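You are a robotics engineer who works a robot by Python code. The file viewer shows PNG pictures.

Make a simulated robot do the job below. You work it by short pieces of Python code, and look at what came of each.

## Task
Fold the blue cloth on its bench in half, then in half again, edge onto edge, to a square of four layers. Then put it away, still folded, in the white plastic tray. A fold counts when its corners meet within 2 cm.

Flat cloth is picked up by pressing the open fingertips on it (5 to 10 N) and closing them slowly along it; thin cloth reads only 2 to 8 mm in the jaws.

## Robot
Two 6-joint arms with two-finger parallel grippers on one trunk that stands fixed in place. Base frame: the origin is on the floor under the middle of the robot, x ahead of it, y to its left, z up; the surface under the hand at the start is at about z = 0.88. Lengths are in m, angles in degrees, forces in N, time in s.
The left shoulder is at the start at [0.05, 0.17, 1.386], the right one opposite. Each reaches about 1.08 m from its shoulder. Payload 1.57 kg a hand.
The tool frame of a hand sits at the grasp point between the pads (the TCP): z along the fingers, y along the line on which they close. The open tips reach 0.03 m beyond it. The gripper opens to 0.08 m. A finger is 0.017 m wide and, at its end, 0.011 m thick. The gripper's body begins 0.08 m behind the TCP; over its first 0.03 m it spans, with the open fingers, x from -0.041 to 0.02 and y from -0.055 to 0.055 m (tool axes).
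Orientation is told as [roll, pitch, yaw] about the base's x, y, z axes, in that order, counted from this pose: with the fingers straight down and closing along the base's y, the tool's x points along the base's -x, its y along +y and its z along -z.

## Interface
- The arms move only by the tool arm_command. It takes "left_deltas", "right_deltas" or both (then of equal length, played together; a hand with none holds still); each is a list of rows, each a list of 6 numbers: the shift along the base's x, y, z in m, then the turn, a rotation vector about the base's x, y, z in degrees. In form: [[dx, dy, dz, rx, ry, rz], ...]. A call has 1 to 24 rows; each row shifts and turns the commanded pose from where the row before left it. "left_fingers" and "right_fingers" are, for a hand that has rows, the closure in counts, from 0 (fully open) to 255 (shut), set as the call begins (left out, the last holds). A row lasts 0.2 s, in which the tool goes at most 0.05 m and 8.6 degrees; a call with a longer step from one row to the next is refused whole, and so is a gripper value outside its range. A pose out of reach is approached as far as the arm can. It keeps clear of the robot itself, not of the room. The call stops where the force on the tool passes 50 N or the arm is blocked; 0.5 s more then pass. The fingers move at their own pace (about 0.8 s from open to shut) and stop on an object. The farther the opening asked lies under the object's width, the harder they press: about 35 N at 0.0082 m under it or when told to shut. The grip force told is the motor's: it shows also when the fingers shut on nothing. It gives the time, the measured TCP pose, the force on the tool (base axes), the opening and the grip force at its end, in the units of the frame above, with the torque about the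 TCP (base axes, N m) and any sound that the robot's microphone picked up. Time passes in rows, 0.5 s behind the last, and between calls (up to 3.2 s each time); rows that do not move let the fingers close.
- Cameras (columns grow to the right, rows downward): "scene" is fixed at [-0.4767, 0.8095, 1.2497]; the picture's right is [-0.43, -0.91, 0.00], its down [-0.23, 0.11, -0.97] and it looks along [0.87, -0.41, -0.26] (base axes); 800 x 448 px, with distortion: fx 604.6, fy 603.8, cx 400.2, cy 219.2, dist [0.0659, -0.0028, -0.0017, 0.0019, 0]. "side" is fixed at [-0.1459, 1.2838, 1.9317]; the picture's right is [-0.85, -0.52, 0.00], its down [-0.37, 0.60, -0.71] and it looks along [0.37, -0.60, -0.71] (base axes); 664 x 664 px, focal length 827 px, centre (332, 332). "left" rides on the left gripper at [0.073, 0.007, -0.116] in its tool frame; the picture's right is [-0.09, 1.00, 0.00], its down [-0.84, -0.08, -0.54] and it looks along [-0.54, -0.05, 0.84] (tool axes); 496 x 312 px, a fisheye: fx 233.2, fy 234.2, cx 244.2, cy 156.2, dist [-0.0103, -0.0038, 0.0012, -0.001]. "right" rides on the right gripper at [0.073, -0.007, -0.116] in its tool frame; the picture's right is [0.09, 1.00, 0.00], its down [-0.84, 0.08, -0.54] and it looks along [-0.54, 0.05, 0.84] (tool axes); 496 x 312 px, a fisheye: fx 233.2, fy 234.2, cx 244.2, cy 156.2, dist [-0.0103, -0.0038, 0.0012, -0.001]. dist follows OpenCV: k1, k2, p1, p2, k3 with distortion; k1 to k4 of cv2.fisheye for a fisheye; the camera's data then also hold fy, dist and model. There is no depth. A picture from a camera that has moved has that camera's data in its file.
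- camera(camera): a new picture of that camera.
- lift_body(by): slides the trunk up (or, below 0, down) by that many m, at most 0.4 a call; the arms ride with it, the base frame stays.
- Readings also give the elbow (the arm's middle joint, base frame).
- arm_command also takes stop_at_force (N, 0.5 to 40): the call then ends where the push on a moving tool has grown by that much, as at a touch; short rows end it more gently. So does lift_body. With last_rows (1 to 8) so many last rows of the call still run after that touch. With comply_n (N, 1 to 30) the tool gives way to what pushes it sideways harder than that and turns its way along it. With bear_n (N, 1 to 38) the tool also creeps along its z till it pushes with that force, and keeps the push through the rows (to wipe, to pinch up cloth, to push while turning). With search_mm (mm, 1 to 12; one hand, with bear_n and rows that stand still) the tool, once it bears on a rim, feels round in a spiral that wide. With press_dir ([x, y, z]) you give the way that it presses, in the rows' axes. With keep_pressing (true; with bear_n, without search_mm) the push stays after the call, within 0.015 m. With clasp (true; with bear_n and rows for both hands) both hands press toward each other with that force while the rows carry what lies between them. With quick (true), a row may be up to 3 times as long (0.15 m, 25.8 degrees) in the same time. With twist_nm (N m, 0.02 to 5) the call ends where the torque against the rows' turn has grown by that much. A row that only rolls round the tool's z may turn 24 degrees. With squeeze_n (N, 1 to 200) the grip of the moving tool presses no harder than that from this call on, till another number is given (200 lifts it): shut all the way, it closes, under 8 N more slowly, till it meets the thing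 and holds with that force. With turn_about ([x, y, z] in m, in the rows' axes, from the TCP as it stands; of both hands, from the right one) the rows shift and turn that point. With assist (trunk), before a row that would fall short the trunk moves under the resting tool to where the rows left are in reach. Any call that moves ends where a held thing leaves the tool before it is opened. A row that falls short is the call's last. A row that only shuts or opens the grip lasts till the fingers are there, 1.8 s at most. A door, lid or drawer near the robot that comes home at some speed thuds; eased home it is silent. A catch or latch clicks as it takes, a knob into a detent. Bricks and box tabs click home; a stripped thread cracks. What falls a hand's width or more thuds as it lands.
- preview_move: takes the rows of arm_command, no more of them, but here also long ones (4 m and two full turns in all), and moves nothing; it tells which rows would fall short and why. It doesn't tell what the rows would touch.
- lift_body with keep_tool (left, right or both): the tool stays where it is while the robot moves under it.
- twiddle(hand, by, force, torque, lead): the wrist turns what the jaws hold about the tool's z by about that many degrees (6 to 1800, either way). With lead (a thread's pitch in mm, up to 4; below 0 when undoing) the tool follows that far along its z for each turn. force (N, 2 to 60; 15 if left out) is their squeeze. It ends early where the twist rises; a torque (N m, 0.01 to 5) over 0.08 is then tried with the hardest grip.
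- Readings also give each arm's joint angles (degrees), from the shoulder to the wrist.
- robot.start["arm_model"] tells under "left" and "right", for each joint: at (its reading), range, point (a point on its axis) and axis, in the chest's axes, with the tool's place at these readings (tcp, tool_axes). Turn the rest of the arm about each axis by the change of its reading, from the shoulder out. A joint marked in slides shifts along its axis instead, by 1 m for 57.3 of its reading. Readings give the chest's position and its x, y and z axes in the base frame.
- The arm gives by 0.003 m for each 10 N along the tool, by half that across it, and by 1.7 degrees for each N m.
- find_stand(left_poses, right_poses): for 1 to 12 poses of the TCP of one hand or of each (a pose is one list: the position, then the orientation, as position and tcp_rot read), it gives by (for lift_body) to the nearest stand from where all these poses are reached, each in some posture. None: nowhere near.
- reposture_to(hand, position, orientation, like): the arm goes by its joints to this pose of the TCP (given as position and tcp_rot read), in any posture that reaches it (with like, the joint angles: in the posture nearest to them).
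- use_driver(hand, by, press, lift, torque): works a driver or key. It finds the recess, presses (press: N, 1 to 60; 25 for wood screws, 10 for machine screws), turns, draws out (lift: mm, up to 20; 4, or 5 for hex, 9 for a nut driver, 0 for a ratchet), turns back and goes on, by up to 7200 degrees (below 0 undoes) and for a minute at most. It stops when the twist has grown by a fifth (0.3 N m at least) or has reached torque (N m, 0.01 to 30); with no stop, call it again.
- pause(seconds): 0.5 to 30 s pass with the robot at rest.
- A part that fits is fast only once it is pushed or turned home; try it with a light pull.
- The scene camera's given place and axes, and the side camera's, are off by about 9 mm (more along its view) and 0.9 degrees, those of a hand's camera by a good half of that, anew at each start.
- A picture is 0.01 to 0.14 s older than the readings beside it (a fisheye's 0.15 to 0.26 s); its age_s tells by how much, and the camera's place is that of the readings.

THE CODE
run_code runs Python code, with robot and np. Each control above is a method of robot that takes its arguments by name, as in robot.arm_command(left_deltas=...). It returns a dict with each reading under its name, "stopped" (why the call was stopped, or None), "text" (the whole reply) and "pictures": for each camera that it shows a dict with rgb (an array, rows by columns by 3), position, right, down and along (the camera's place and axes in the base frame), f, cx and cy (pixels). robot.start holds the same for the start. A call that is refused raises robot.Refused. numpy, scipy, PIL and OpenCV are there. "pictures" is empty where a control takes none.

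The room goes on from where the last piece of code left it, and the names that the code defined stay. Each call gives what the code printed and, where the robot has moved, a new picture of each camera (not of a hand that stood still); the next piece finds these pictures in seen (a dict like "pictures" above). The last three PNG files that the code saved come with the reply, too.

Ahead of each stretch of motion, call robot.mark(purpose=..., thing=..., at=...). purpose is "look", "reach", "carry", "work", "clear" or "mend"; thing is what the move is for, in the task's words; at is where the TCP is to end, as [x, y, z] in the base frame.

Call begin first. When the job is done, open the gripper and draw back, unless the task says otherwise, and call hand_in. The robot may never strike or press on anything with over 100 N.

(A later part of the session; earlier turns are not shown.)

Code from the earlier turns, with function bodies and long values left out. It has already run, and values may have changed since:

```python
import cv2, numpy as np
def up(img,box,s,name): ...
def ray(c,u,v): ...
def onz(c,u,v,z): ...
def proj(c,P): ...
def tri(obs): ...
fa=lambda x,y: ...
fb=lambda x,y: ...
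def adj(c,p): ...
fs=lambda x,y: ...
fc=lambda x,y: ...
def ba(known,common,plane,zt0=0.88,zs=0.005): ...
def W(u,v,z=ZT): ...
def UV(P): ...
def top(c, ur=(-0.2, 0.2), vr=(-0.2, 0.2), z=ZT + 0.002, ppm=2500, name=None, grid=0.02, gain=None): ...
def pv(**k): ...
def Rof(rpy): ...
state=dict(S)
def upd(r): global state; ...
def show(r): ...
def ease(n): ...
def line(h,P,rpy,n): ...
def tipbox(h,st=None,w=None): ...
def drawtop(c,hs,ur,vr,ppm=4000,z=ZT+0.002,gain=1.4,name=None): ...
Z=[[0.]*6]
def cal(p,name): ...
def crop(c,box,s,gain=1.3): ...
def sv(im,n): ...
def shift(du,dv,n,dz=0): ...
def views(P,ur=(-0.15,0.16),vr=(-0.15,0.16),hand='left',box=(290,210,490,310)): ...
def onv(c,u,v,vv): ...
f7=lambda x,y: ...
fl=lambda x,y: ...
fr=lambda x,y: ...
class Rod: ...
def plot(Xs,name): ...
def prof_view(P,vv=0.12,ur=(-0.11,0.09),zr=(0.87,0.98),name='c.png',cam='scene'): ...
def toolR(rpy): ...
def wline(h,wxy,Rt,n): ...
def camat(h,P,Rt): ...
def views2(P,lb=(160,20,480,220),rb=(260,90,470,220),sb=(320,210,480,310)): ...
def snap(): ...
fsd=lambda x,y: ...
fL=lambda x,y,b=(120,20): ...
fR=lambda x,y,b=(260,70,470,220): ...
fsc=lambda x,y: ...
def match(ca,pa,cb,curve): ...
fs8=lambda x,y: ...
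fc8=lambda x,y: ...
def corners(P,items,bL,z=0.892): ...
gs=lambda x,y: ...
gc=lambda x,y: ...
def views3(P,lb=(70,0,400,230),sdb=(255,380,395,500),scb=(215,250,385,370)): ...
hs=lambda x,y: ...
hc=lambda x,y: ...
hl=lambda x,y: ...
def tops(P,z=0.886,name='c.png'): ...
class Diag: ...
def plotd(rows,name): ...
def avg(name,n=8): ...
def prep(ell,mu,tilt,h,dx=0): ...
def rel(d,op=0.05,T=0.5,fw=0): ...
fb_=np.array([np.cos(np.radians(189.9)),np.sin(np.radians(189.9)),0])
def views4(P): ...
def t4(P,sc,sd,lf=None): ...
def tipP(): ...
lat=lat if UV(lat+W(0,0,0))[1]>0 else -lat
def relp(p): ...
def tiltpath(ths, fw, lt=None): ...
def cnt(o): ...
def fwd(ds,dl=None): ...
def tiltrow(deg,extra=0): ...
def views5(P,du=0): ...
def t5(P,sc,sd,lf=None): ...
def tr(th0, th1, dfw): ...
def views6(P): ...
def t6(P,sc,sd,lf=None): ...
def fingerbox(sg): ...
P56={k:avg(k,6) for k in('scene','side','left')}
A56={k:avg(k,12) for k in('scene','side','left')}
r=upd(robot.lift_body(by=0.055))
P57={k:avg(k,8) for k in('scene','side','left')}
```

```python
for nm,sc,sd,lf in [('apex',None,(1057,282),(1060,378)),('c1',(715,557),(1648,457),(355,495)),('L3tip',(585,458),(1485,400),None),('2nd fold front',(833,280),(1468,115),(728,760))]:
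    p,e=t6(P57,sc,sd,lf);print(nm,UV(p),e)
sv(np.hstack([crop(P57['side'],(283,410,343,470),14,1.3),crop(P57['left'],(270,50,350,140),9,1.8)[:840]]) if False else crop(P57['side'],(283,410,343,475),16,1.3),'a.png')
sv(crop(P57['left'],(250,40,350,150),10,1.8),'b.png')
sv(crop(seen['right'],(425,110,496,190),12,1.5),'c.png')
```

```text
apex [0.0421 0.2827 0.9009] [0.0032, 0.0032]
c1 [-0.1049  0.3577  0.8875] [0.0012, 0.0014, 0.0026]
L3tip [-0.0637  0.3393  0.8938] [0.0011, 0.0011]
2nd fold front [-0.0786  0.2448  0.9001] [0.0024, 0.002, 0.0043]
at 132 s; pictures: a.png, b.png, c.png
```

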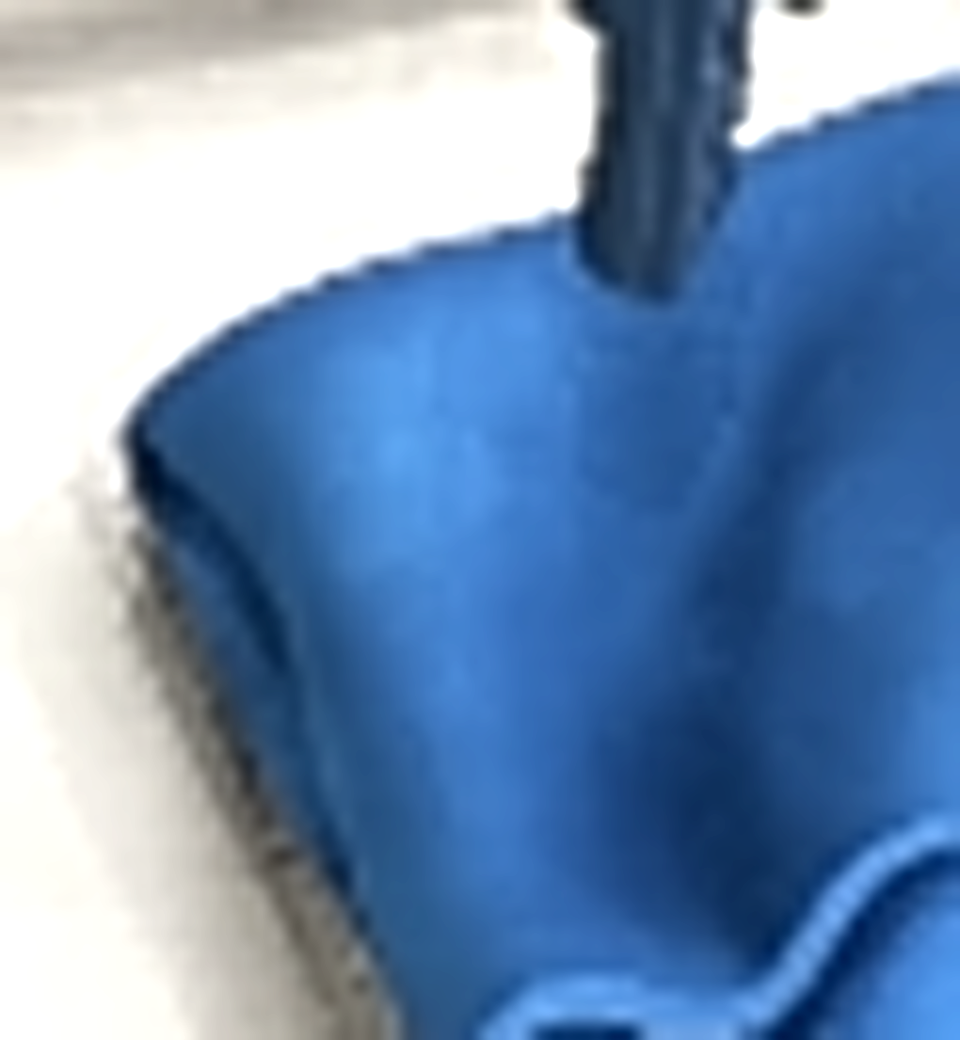

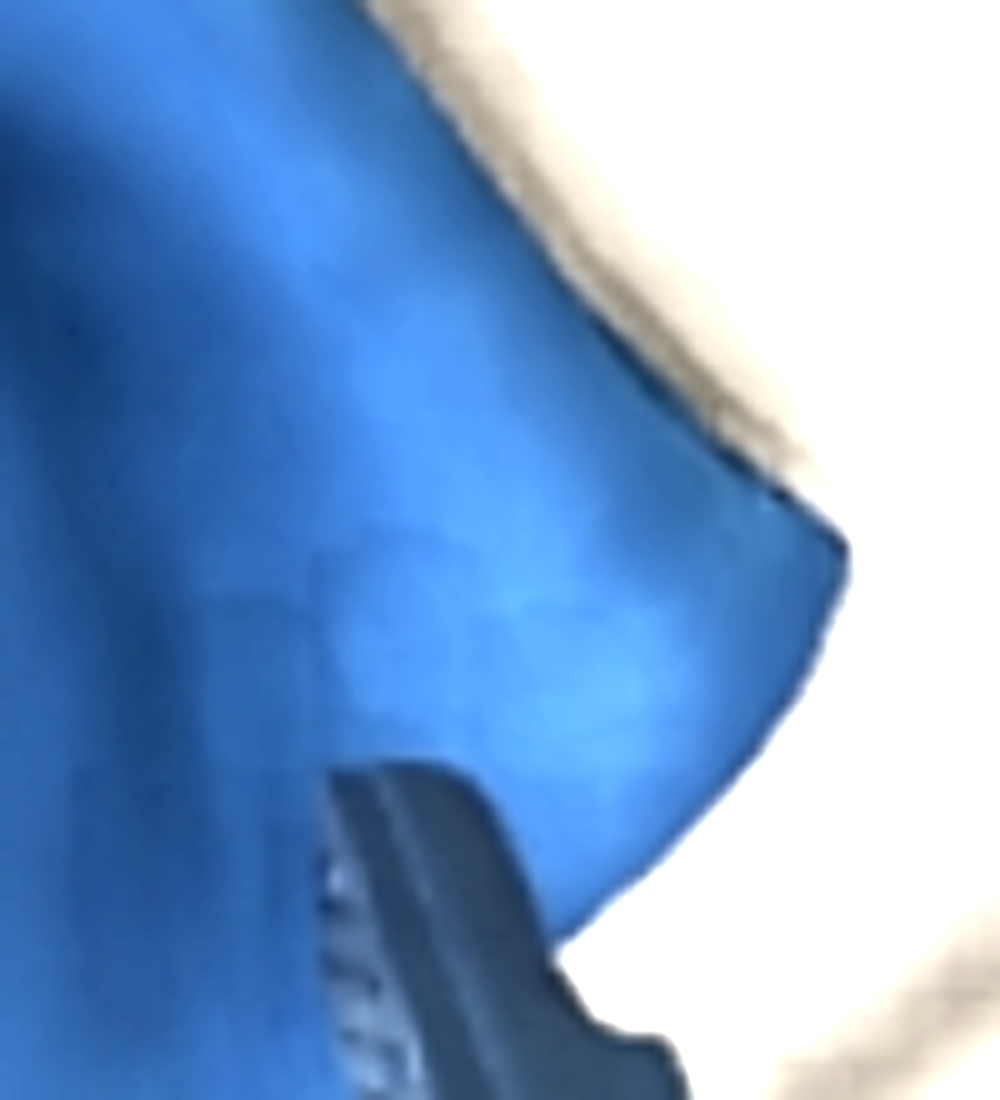

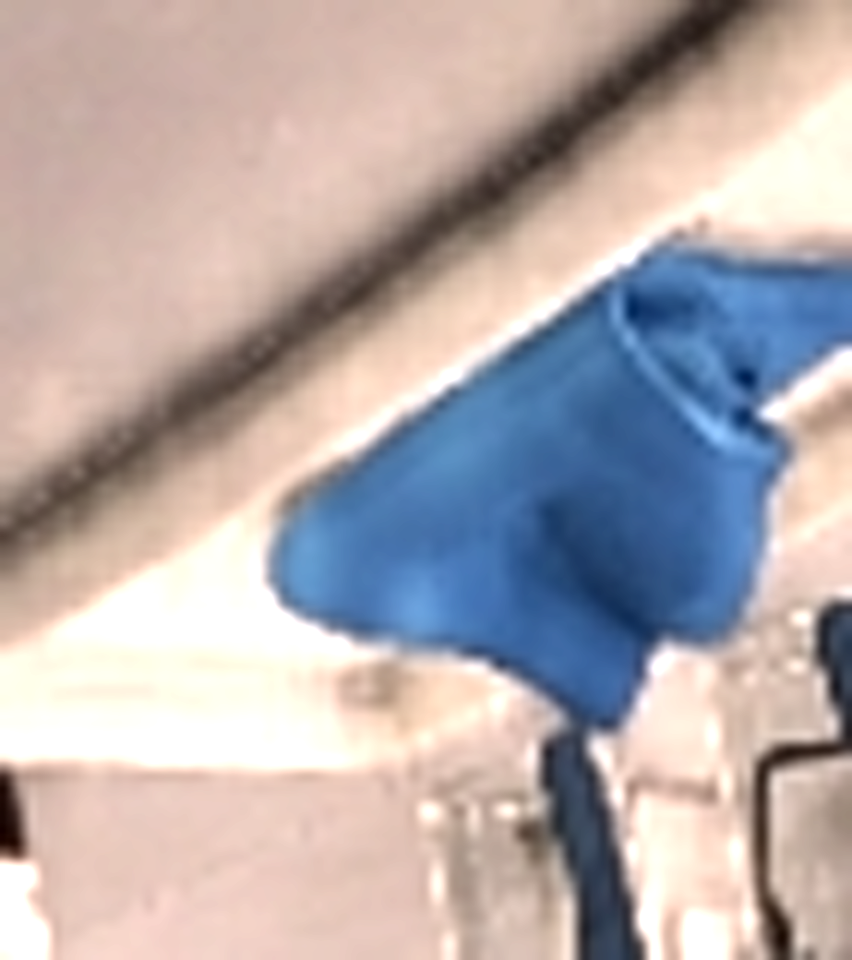

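```python
T=W(0.0258,0.290,0.0);d=T-tipP();dfw=d@fb_;dlt=d@lat;print(dfw,dlt)
s=ease(5)[1:]
rows,pe=tiltpath(-5.1+16.1*s,dfw*s,dlt*s)
robot.mark(purpose="mend",thing="blue cloth",at=[float(pe[0]),float(pe[1]),0.922])
r=upd(robot.arm_command(left_deltas=rows,left_fingers=cnt(0.050)));show(r)
dz=0.9135-tipP()[2]
r=upd(robot.lift_body(by=float(dz)));show(r)
print(np.round([UV(q) for q in fingerbox(1)],4));print(np.round([UV(q) for q in fingerbox(-1)],4))
P58={k:avg(k,4) for k in('scene','side','left','right')};views5(P58)
sv(crop(P58['right'],(415,100,496,190),10,1.5),'c.png')
```

```text
-0.06883340494323702 0.003706692460508408
stopped: None t 134.2 chest z 1.1958
left uvz [0.0325 0.2835 0.9802] rot [-11.2, -0.1, -79.8] F [0.6, 0.5, 0.8] T [0.01, 0.02, 0.01] open 0.0503 gf 0.1 q [54.7, 0.0, 3.7, 4.5, -7.8, -98.0, -135.2]
right uvz [-0.1567 -0.2006  1.0169] rot [-0.1, -35.2, 41.8] F [-1.0, -0.6, 0.6] T [0.01, 0.02, -0.01] open 0.0801 gf 0.0 q [-29.5, 0.0, 0.3, 0.3, 8.4, -55.6, -14.8]
stopped: None t 135.3 chest z 1.1579
left uvz [0.0306 0.2853 0.9419] rot [-11.3, -0.1, -79.8] F [-0.8, 0.1, -0.3] T [0.01, 0.02, 0.03] open 0.0503 gf 0.1 q [54.8, 0.0, 3.6, 4.5, -7.8, -98.0, -135.2]
right uvz [-0.1552 -0.1994  0.9786] rot [-0.1, -35.1, 41.8] F [0.8, 0.3, 0.3] T [0.04, -0.02, 0.0] open 0.0801 gf 0.1 q [-29.6, 0.0, 0.3, 0.3, 8.4, -55.7, -14.8]
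[[ 0.      0.2938  0.9174]
 [-0.0092  0.2994  0.9196]
 [-0.0004  0.3139  0.9196]
 [ 0.0088  0.3083  0.9174]]
[[0.0422 0.2682 0.9076]
 [0.0514 0.2626 0.9054]
 [0.0602 0.2772 0.9054]
 [0.051  0.2827 0.9075]]
at 135 s; pictures: scene, right, left, side, b.png, a.png, c.png
```

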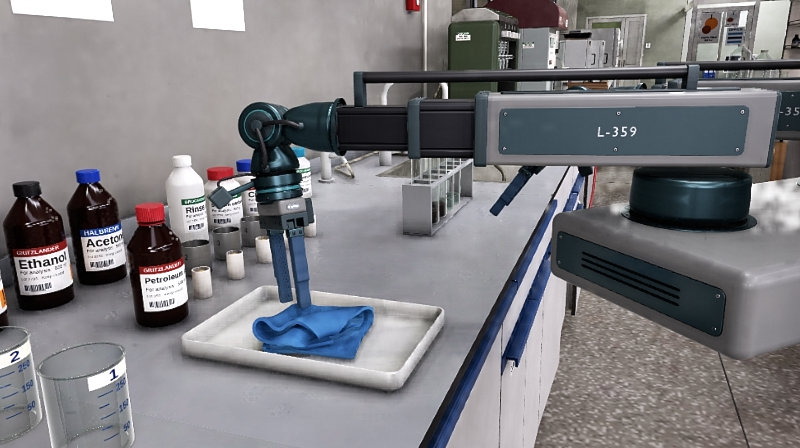

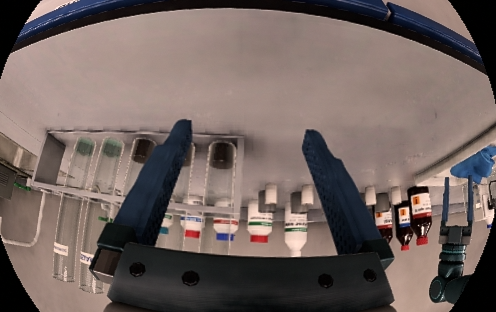

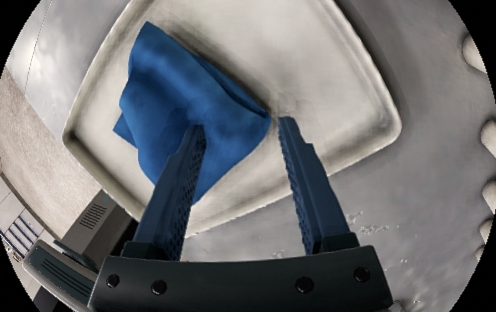

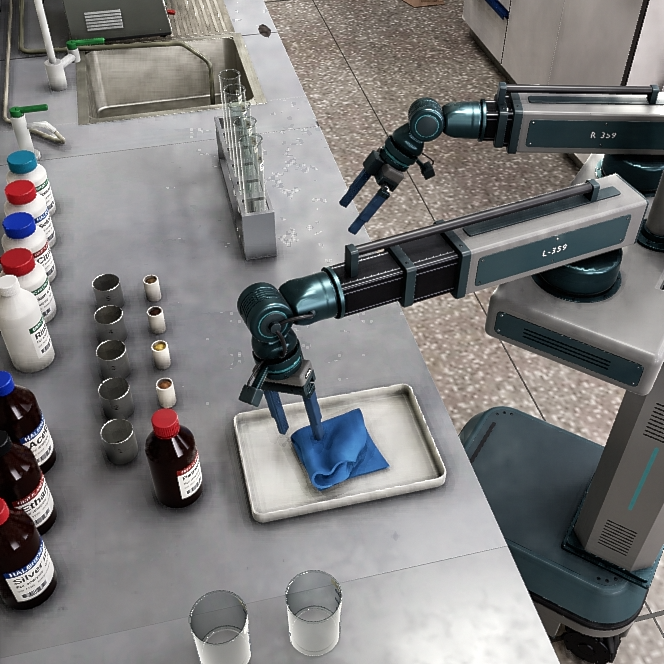

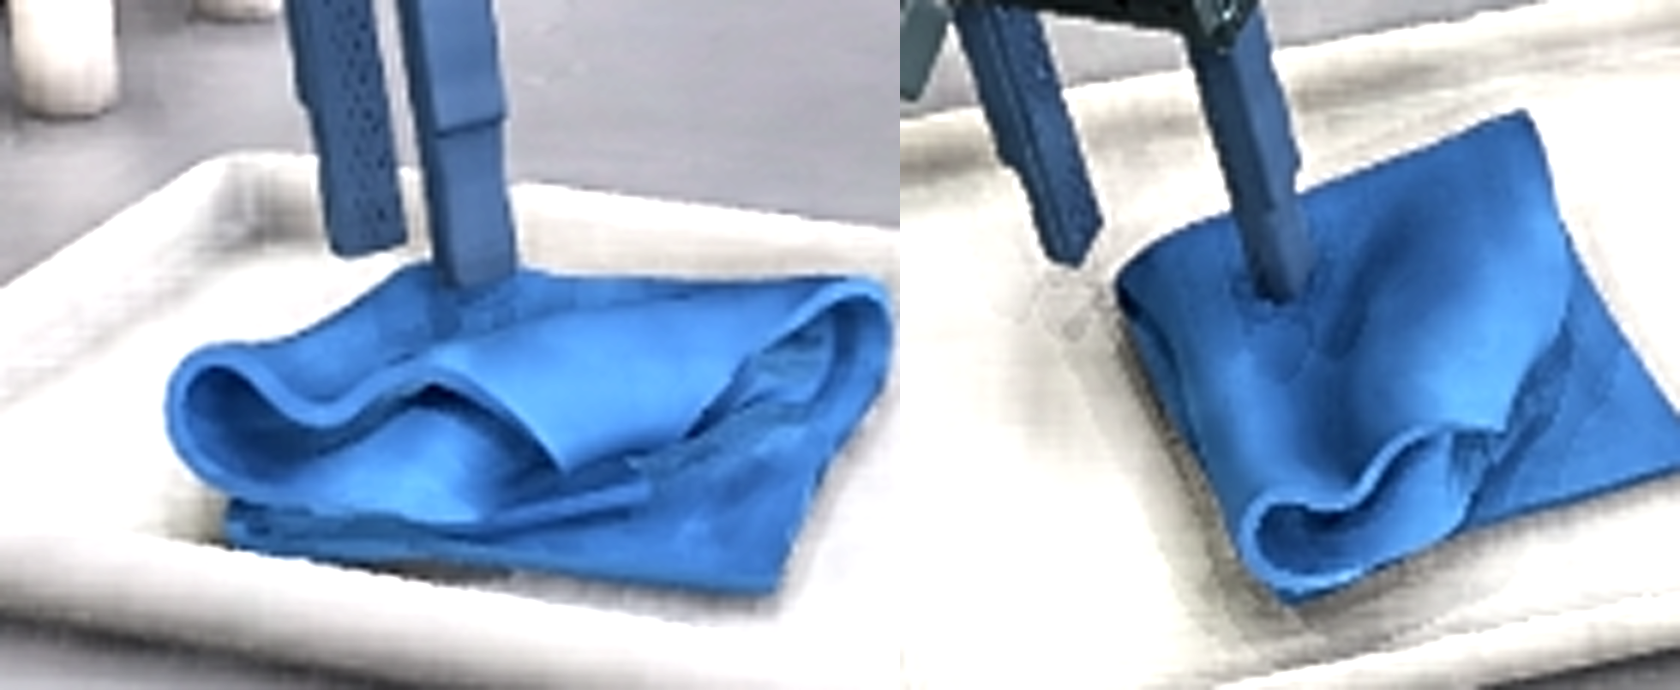

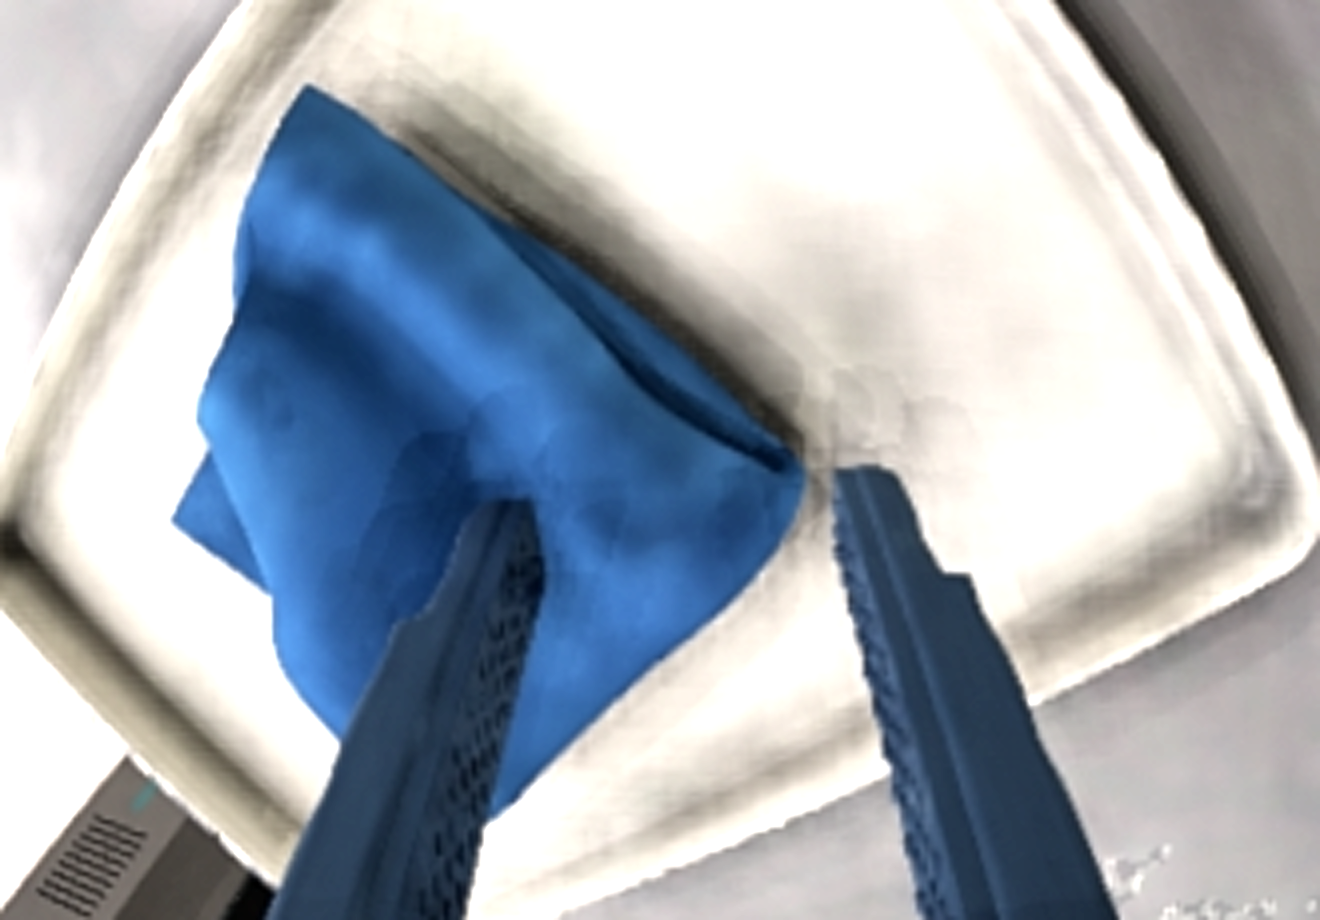

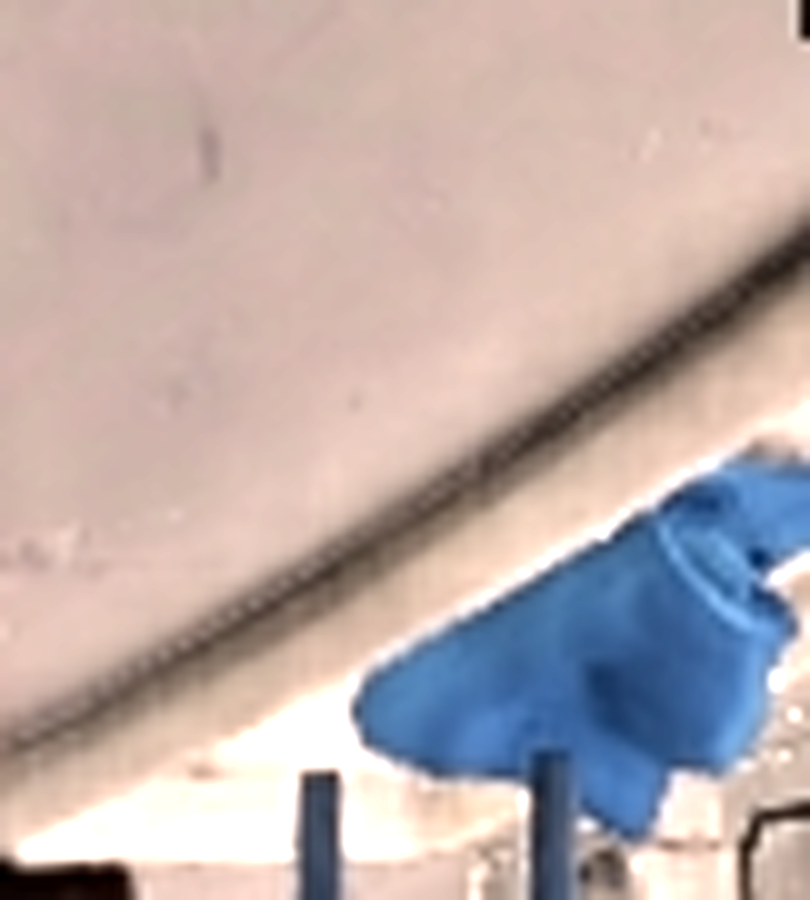

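```python
p,e=t5(P58,None,(1115,280),(803,480));print('apex',UV(p),relp(p),e)
r=upd(robot.lift_body(by=-0.0205,stop_at_force=5));show(r)
print(np.round([UV(q) for q in fingerbox(1)],4));print(np.round([UV(q) for q in fingerbox(-1)],4))
P59={k:avg(k,4) for k in('scene','side','left','right')};views5(P59)
sv(crop(P59['right'],(415,110,496,200),10,1.5),'c.png')
```

```text
apex [0.0405 0.2783 0.8914] [-0.018  -0.0006 -0.021 ] [0.0004, 0.0004]
stopped: None t 137.1 chest z 1.1388
left uvz [0.0303 0.2847 0.92  ] rot [-11.3, 0.1, -79.9] F [-1.0, 0.4, 1.1] T [-0.02, 0.08, 0.03] open 0.0503 gf 0.5 q [54.7, 0.0, 3.7, 4.5, -7.9, -98.0, -135.1]
right uvz [-0.1565 -0.2     0.9581] rot [-0.1, -35.1, 41.8] F [-0.9, 0.0, 1.1] T [-0.01, 0.03, -0.01] open 0.0801 gf 0.0 q [-29.5, 0.0, 0.2, 0.3, 8.4, -55.6, -14.8]
[[-0.0002  0.2934  0.8955]
 [-0.0094  0.299   0.8977]
 [-0.0006  0.3135  0.8977]
 [ 0.0086  0.3079  0.8955]]
[[0.0419 0.2678 0.8856]
 [0.0511 0.2622 0.8835]
 [0.06   0.2767 0.8835]
 [0.0508 0.2823 0.8857]]
at 137 s; pictures: scene, right, left, side, b.png, a.png, c.png
```

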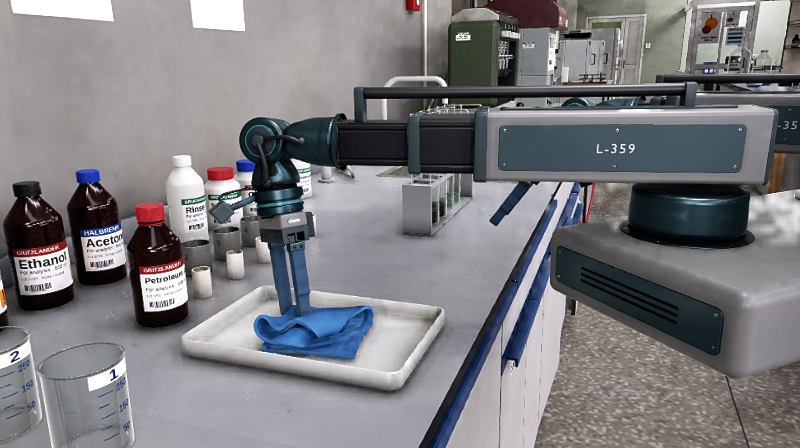

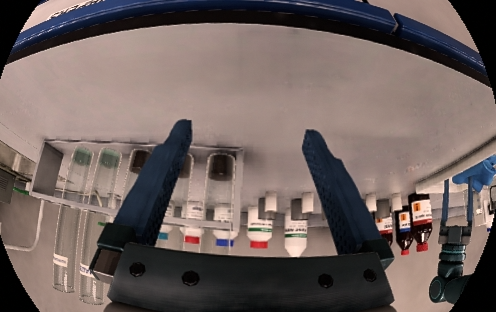

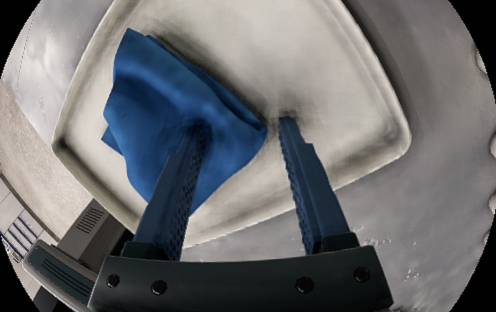

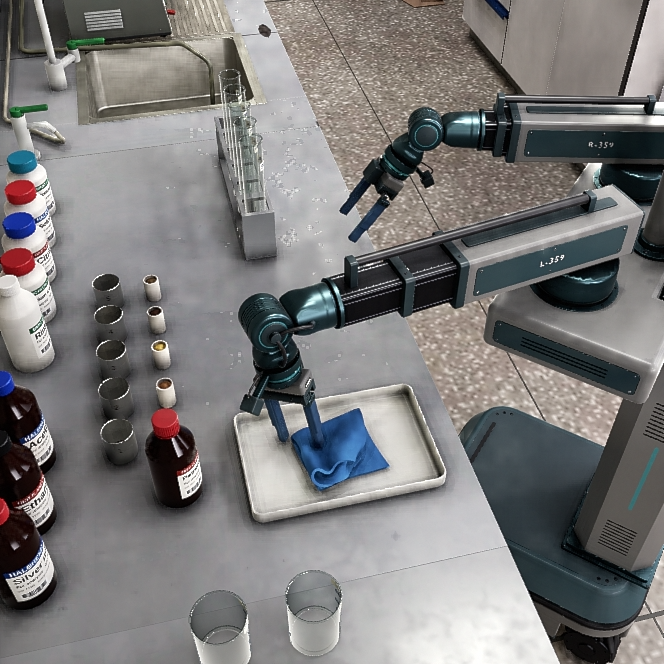

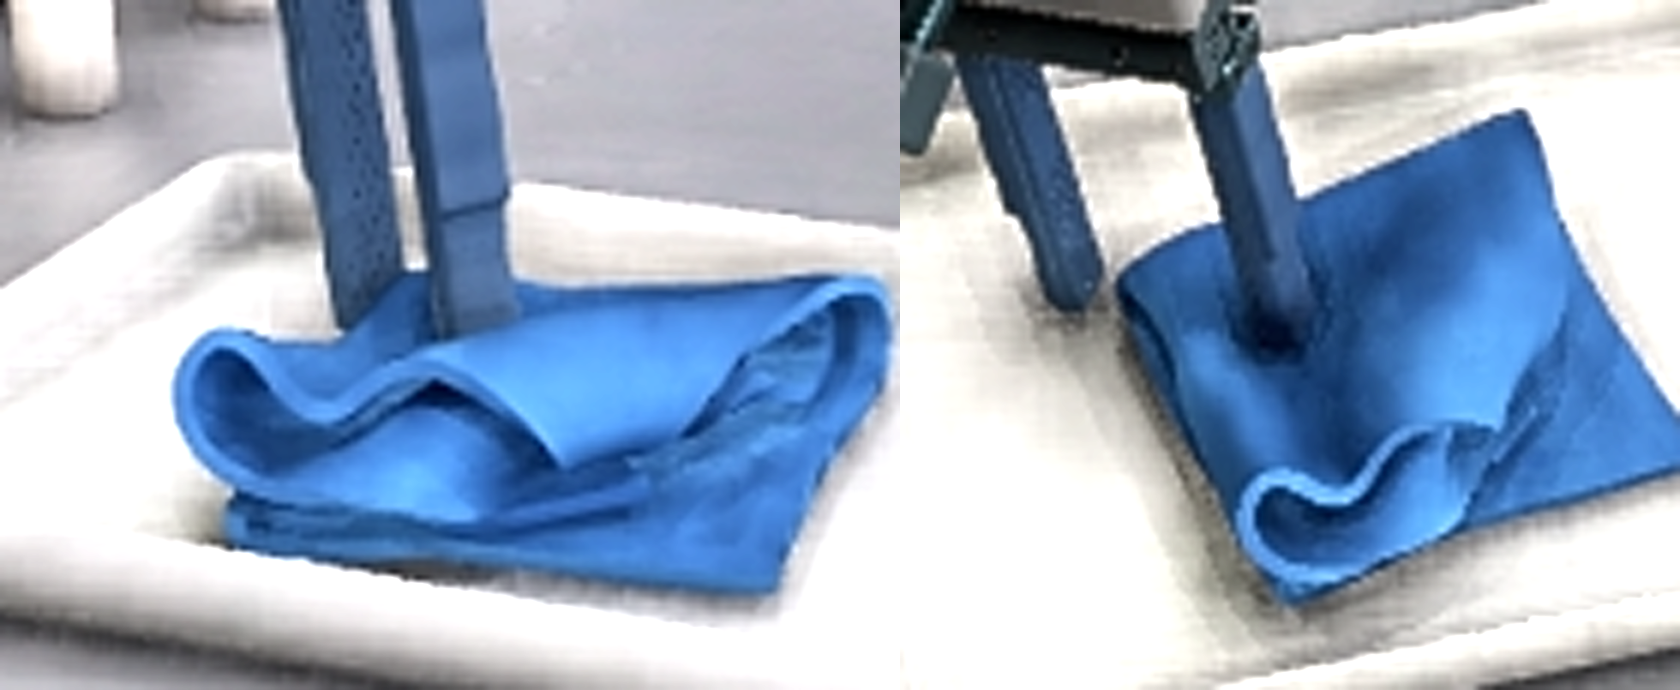

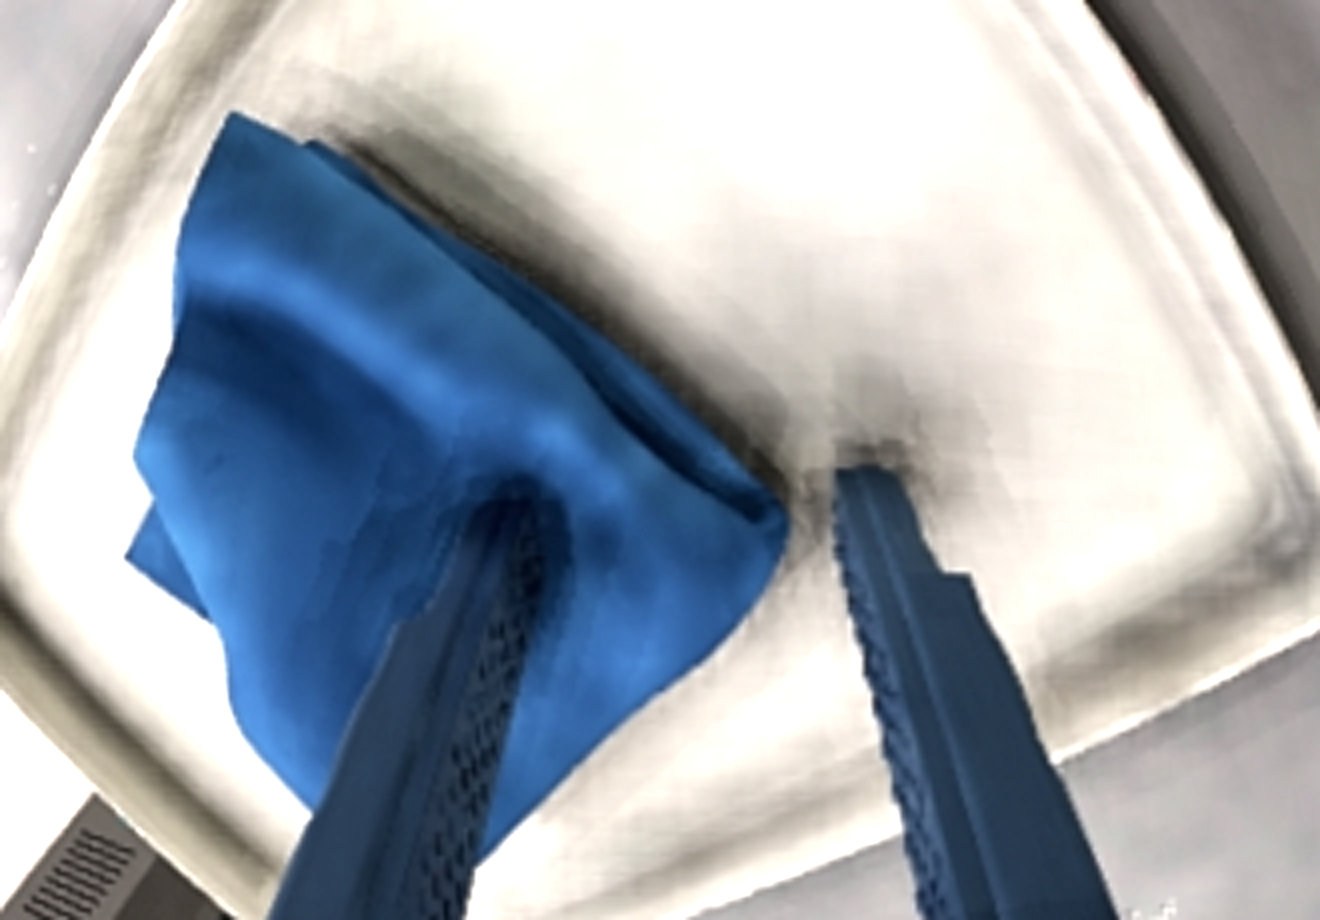

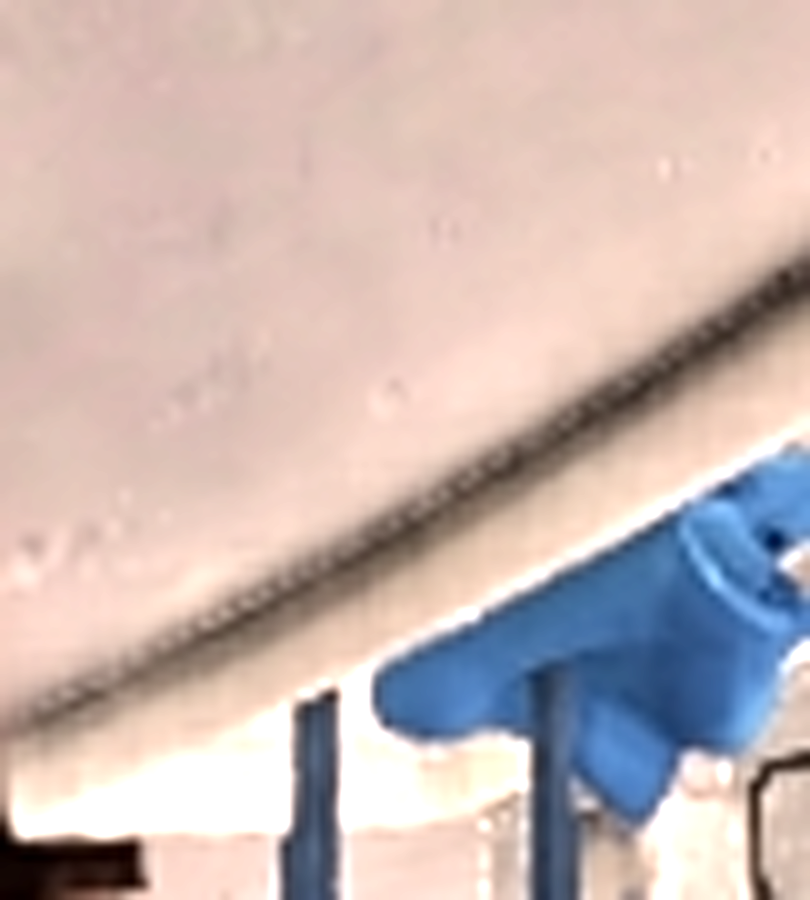

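```python
rows=Z*3+[tr(11.3,12,0),tr(12,12.7,0)]+Z*3
r=upd(robot.arm_command(left_deltas=rows,left_fingers=255,squeeze_n=22));show(r);print(r.get('left_mean force'))
P60={k:avg(k,4) for k in('scene','side','left','right')};views5(P60)
sv(crop(P60['right'],(415,110,496,200),10,1.5),'c.png')
```

```text
stopped: None t 141.1 chest z 1.1389
left uvz [0.0317 0.285  0.9237] rot [-12.4, 0.1, -79.6] F [-0.7, -0.1, 4.7] T [-0.03, 0.05, -0.01] open 0.0093 gf 22.1 q [54.3, 0.0, 3.7, 4.6, -8.8, -98.9, -134.7]
right uvz [-0.1567 -0.2     0.9583] rot [-0.1, -35.2, 41.8] F [0.2, -0.1, -0.1] T [0.02, -0.01, 0.01] open 0.0801 gf 0.1 q [-29.5, 0.0, 0.2, 0.3, 8.4, -55.6, -14.8]
[-0.92, -0.13, 5.61]
at 141 s; pictures: scene, left, side, b.png, a.png, c.png
```

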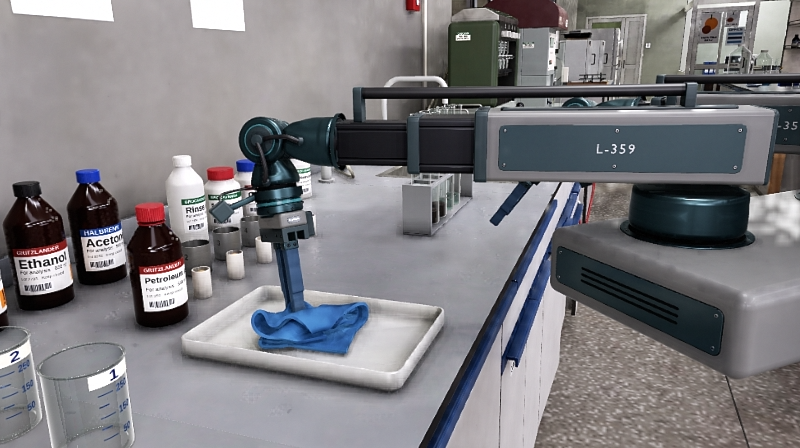

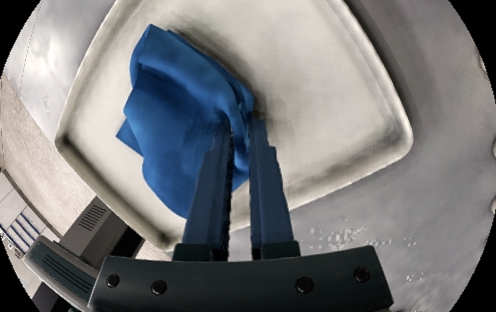

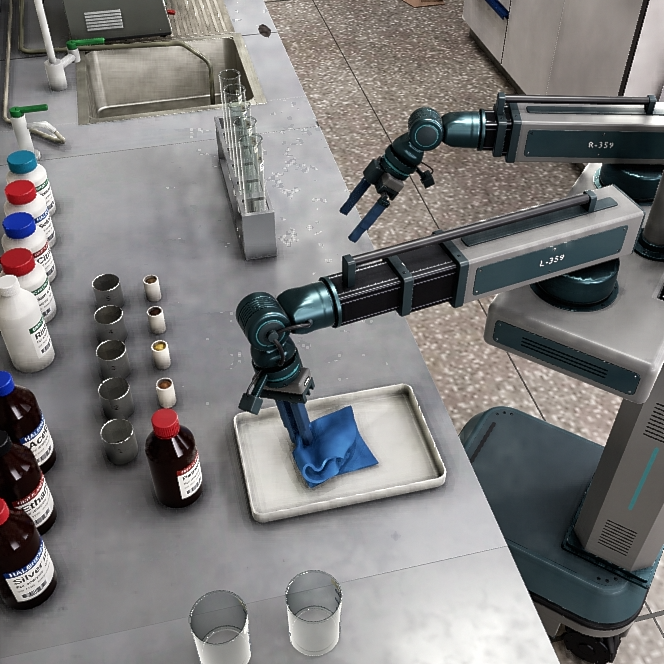

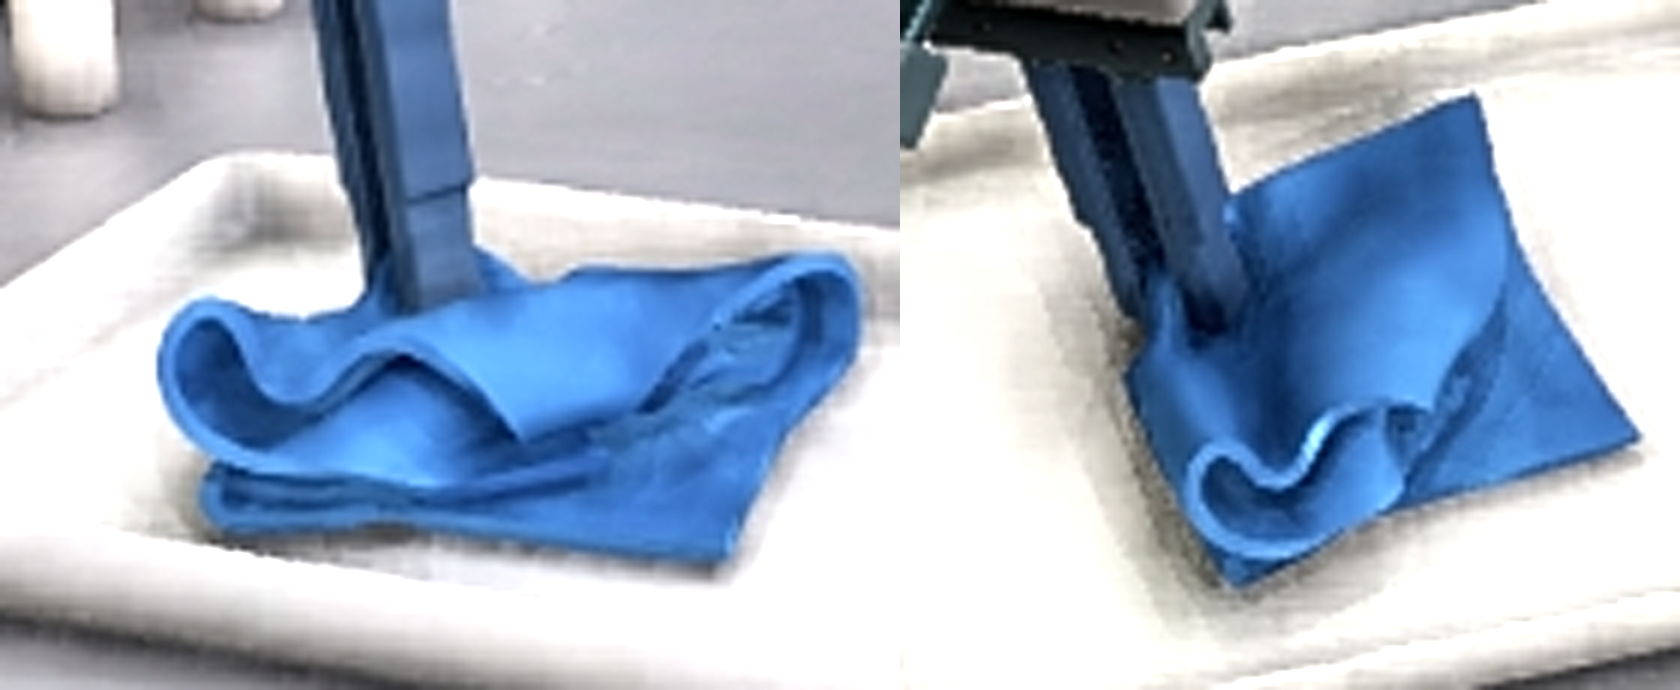

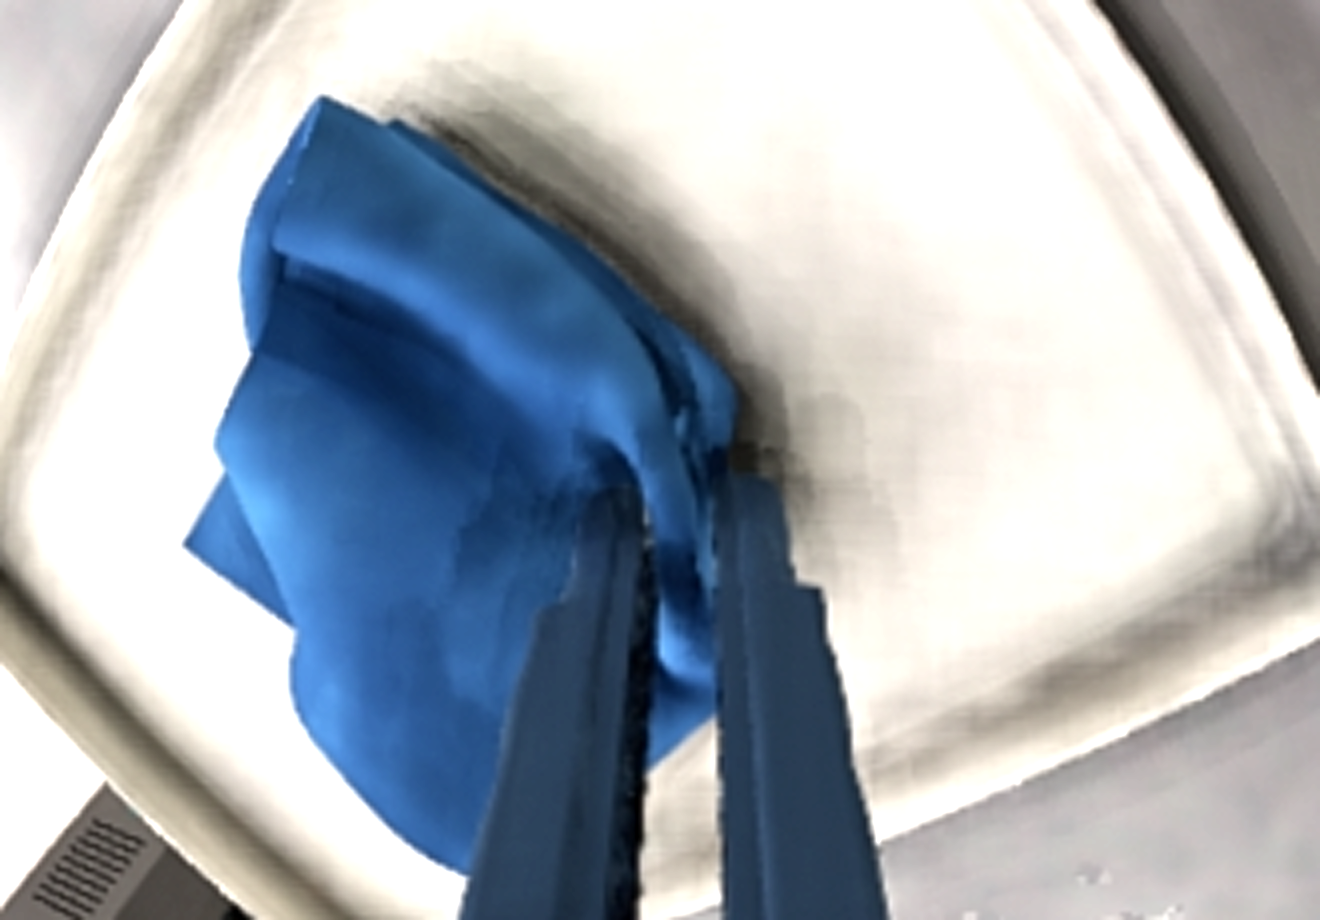

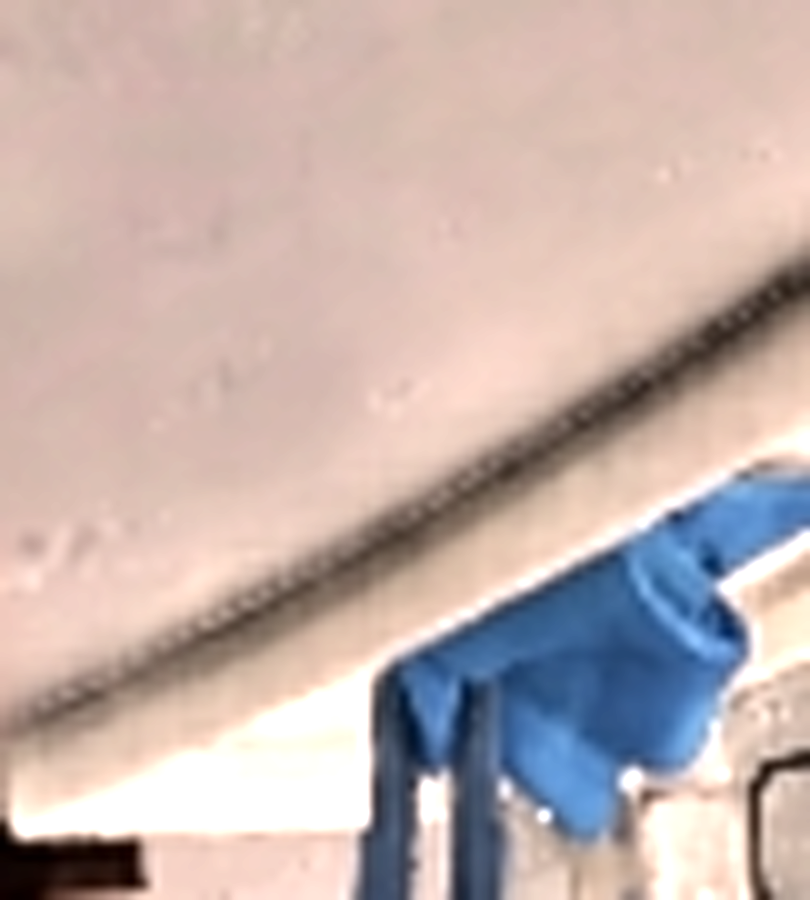

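```python
robot.mark(purpose="mend",thing="blue cloth",at=[float(x) for x in np.array(state['left_position'])+[0,0,0.16]])
r=upd(robot.lift_body(by=0.07));show(r)
P61={k:avg(k,3) for k in('scene','side','left','right')}
def views7(P):
    sv(np.hstack([crop(P['scene'],(215,180,395,380),4,1.3),crop(P['side'],(250,340,410,507),4,1.3).__class__ and cv2.copyMakeBorder(crop(P['side'],(250,340,410,507),4,1.3),0,800-668,0,0,0)]),'b.png')
    sv(crop(P['left'],(70,0,400,230),4,1.4),'a.png')
views7(P61)
sv(crop(P61['right'],(405,70,496,190),9,1.5),'c.png')
```

```text
stopped: None t 142.4 chest z 1.2086
left uvz [0.0312 0.2849 0.9924] rot [-12.1, 0.0, -79.7] F [0.4, -0.4, -0.7] T [0.01, -0.04, -0.01] open 0.0092 gf 21.5 q [54.4, 0.0, 3.7, 4.5, -8.6, -98.7, -134.8]
right uvz [-0.1554 -0.2007  1.0281] rot [-0.1, -35.1, 41.8] F [-0.7, 0.1, 1.2] T [-0.01, -0.03, 0.0] open 0.0801 gf 0.0 q [-29.5, 0.0, 0.2, 0.3, 8.4, -55.6, -14.9]
at 143 s; pictures: scene, right, left, side, b.png, a.png, c.png
```

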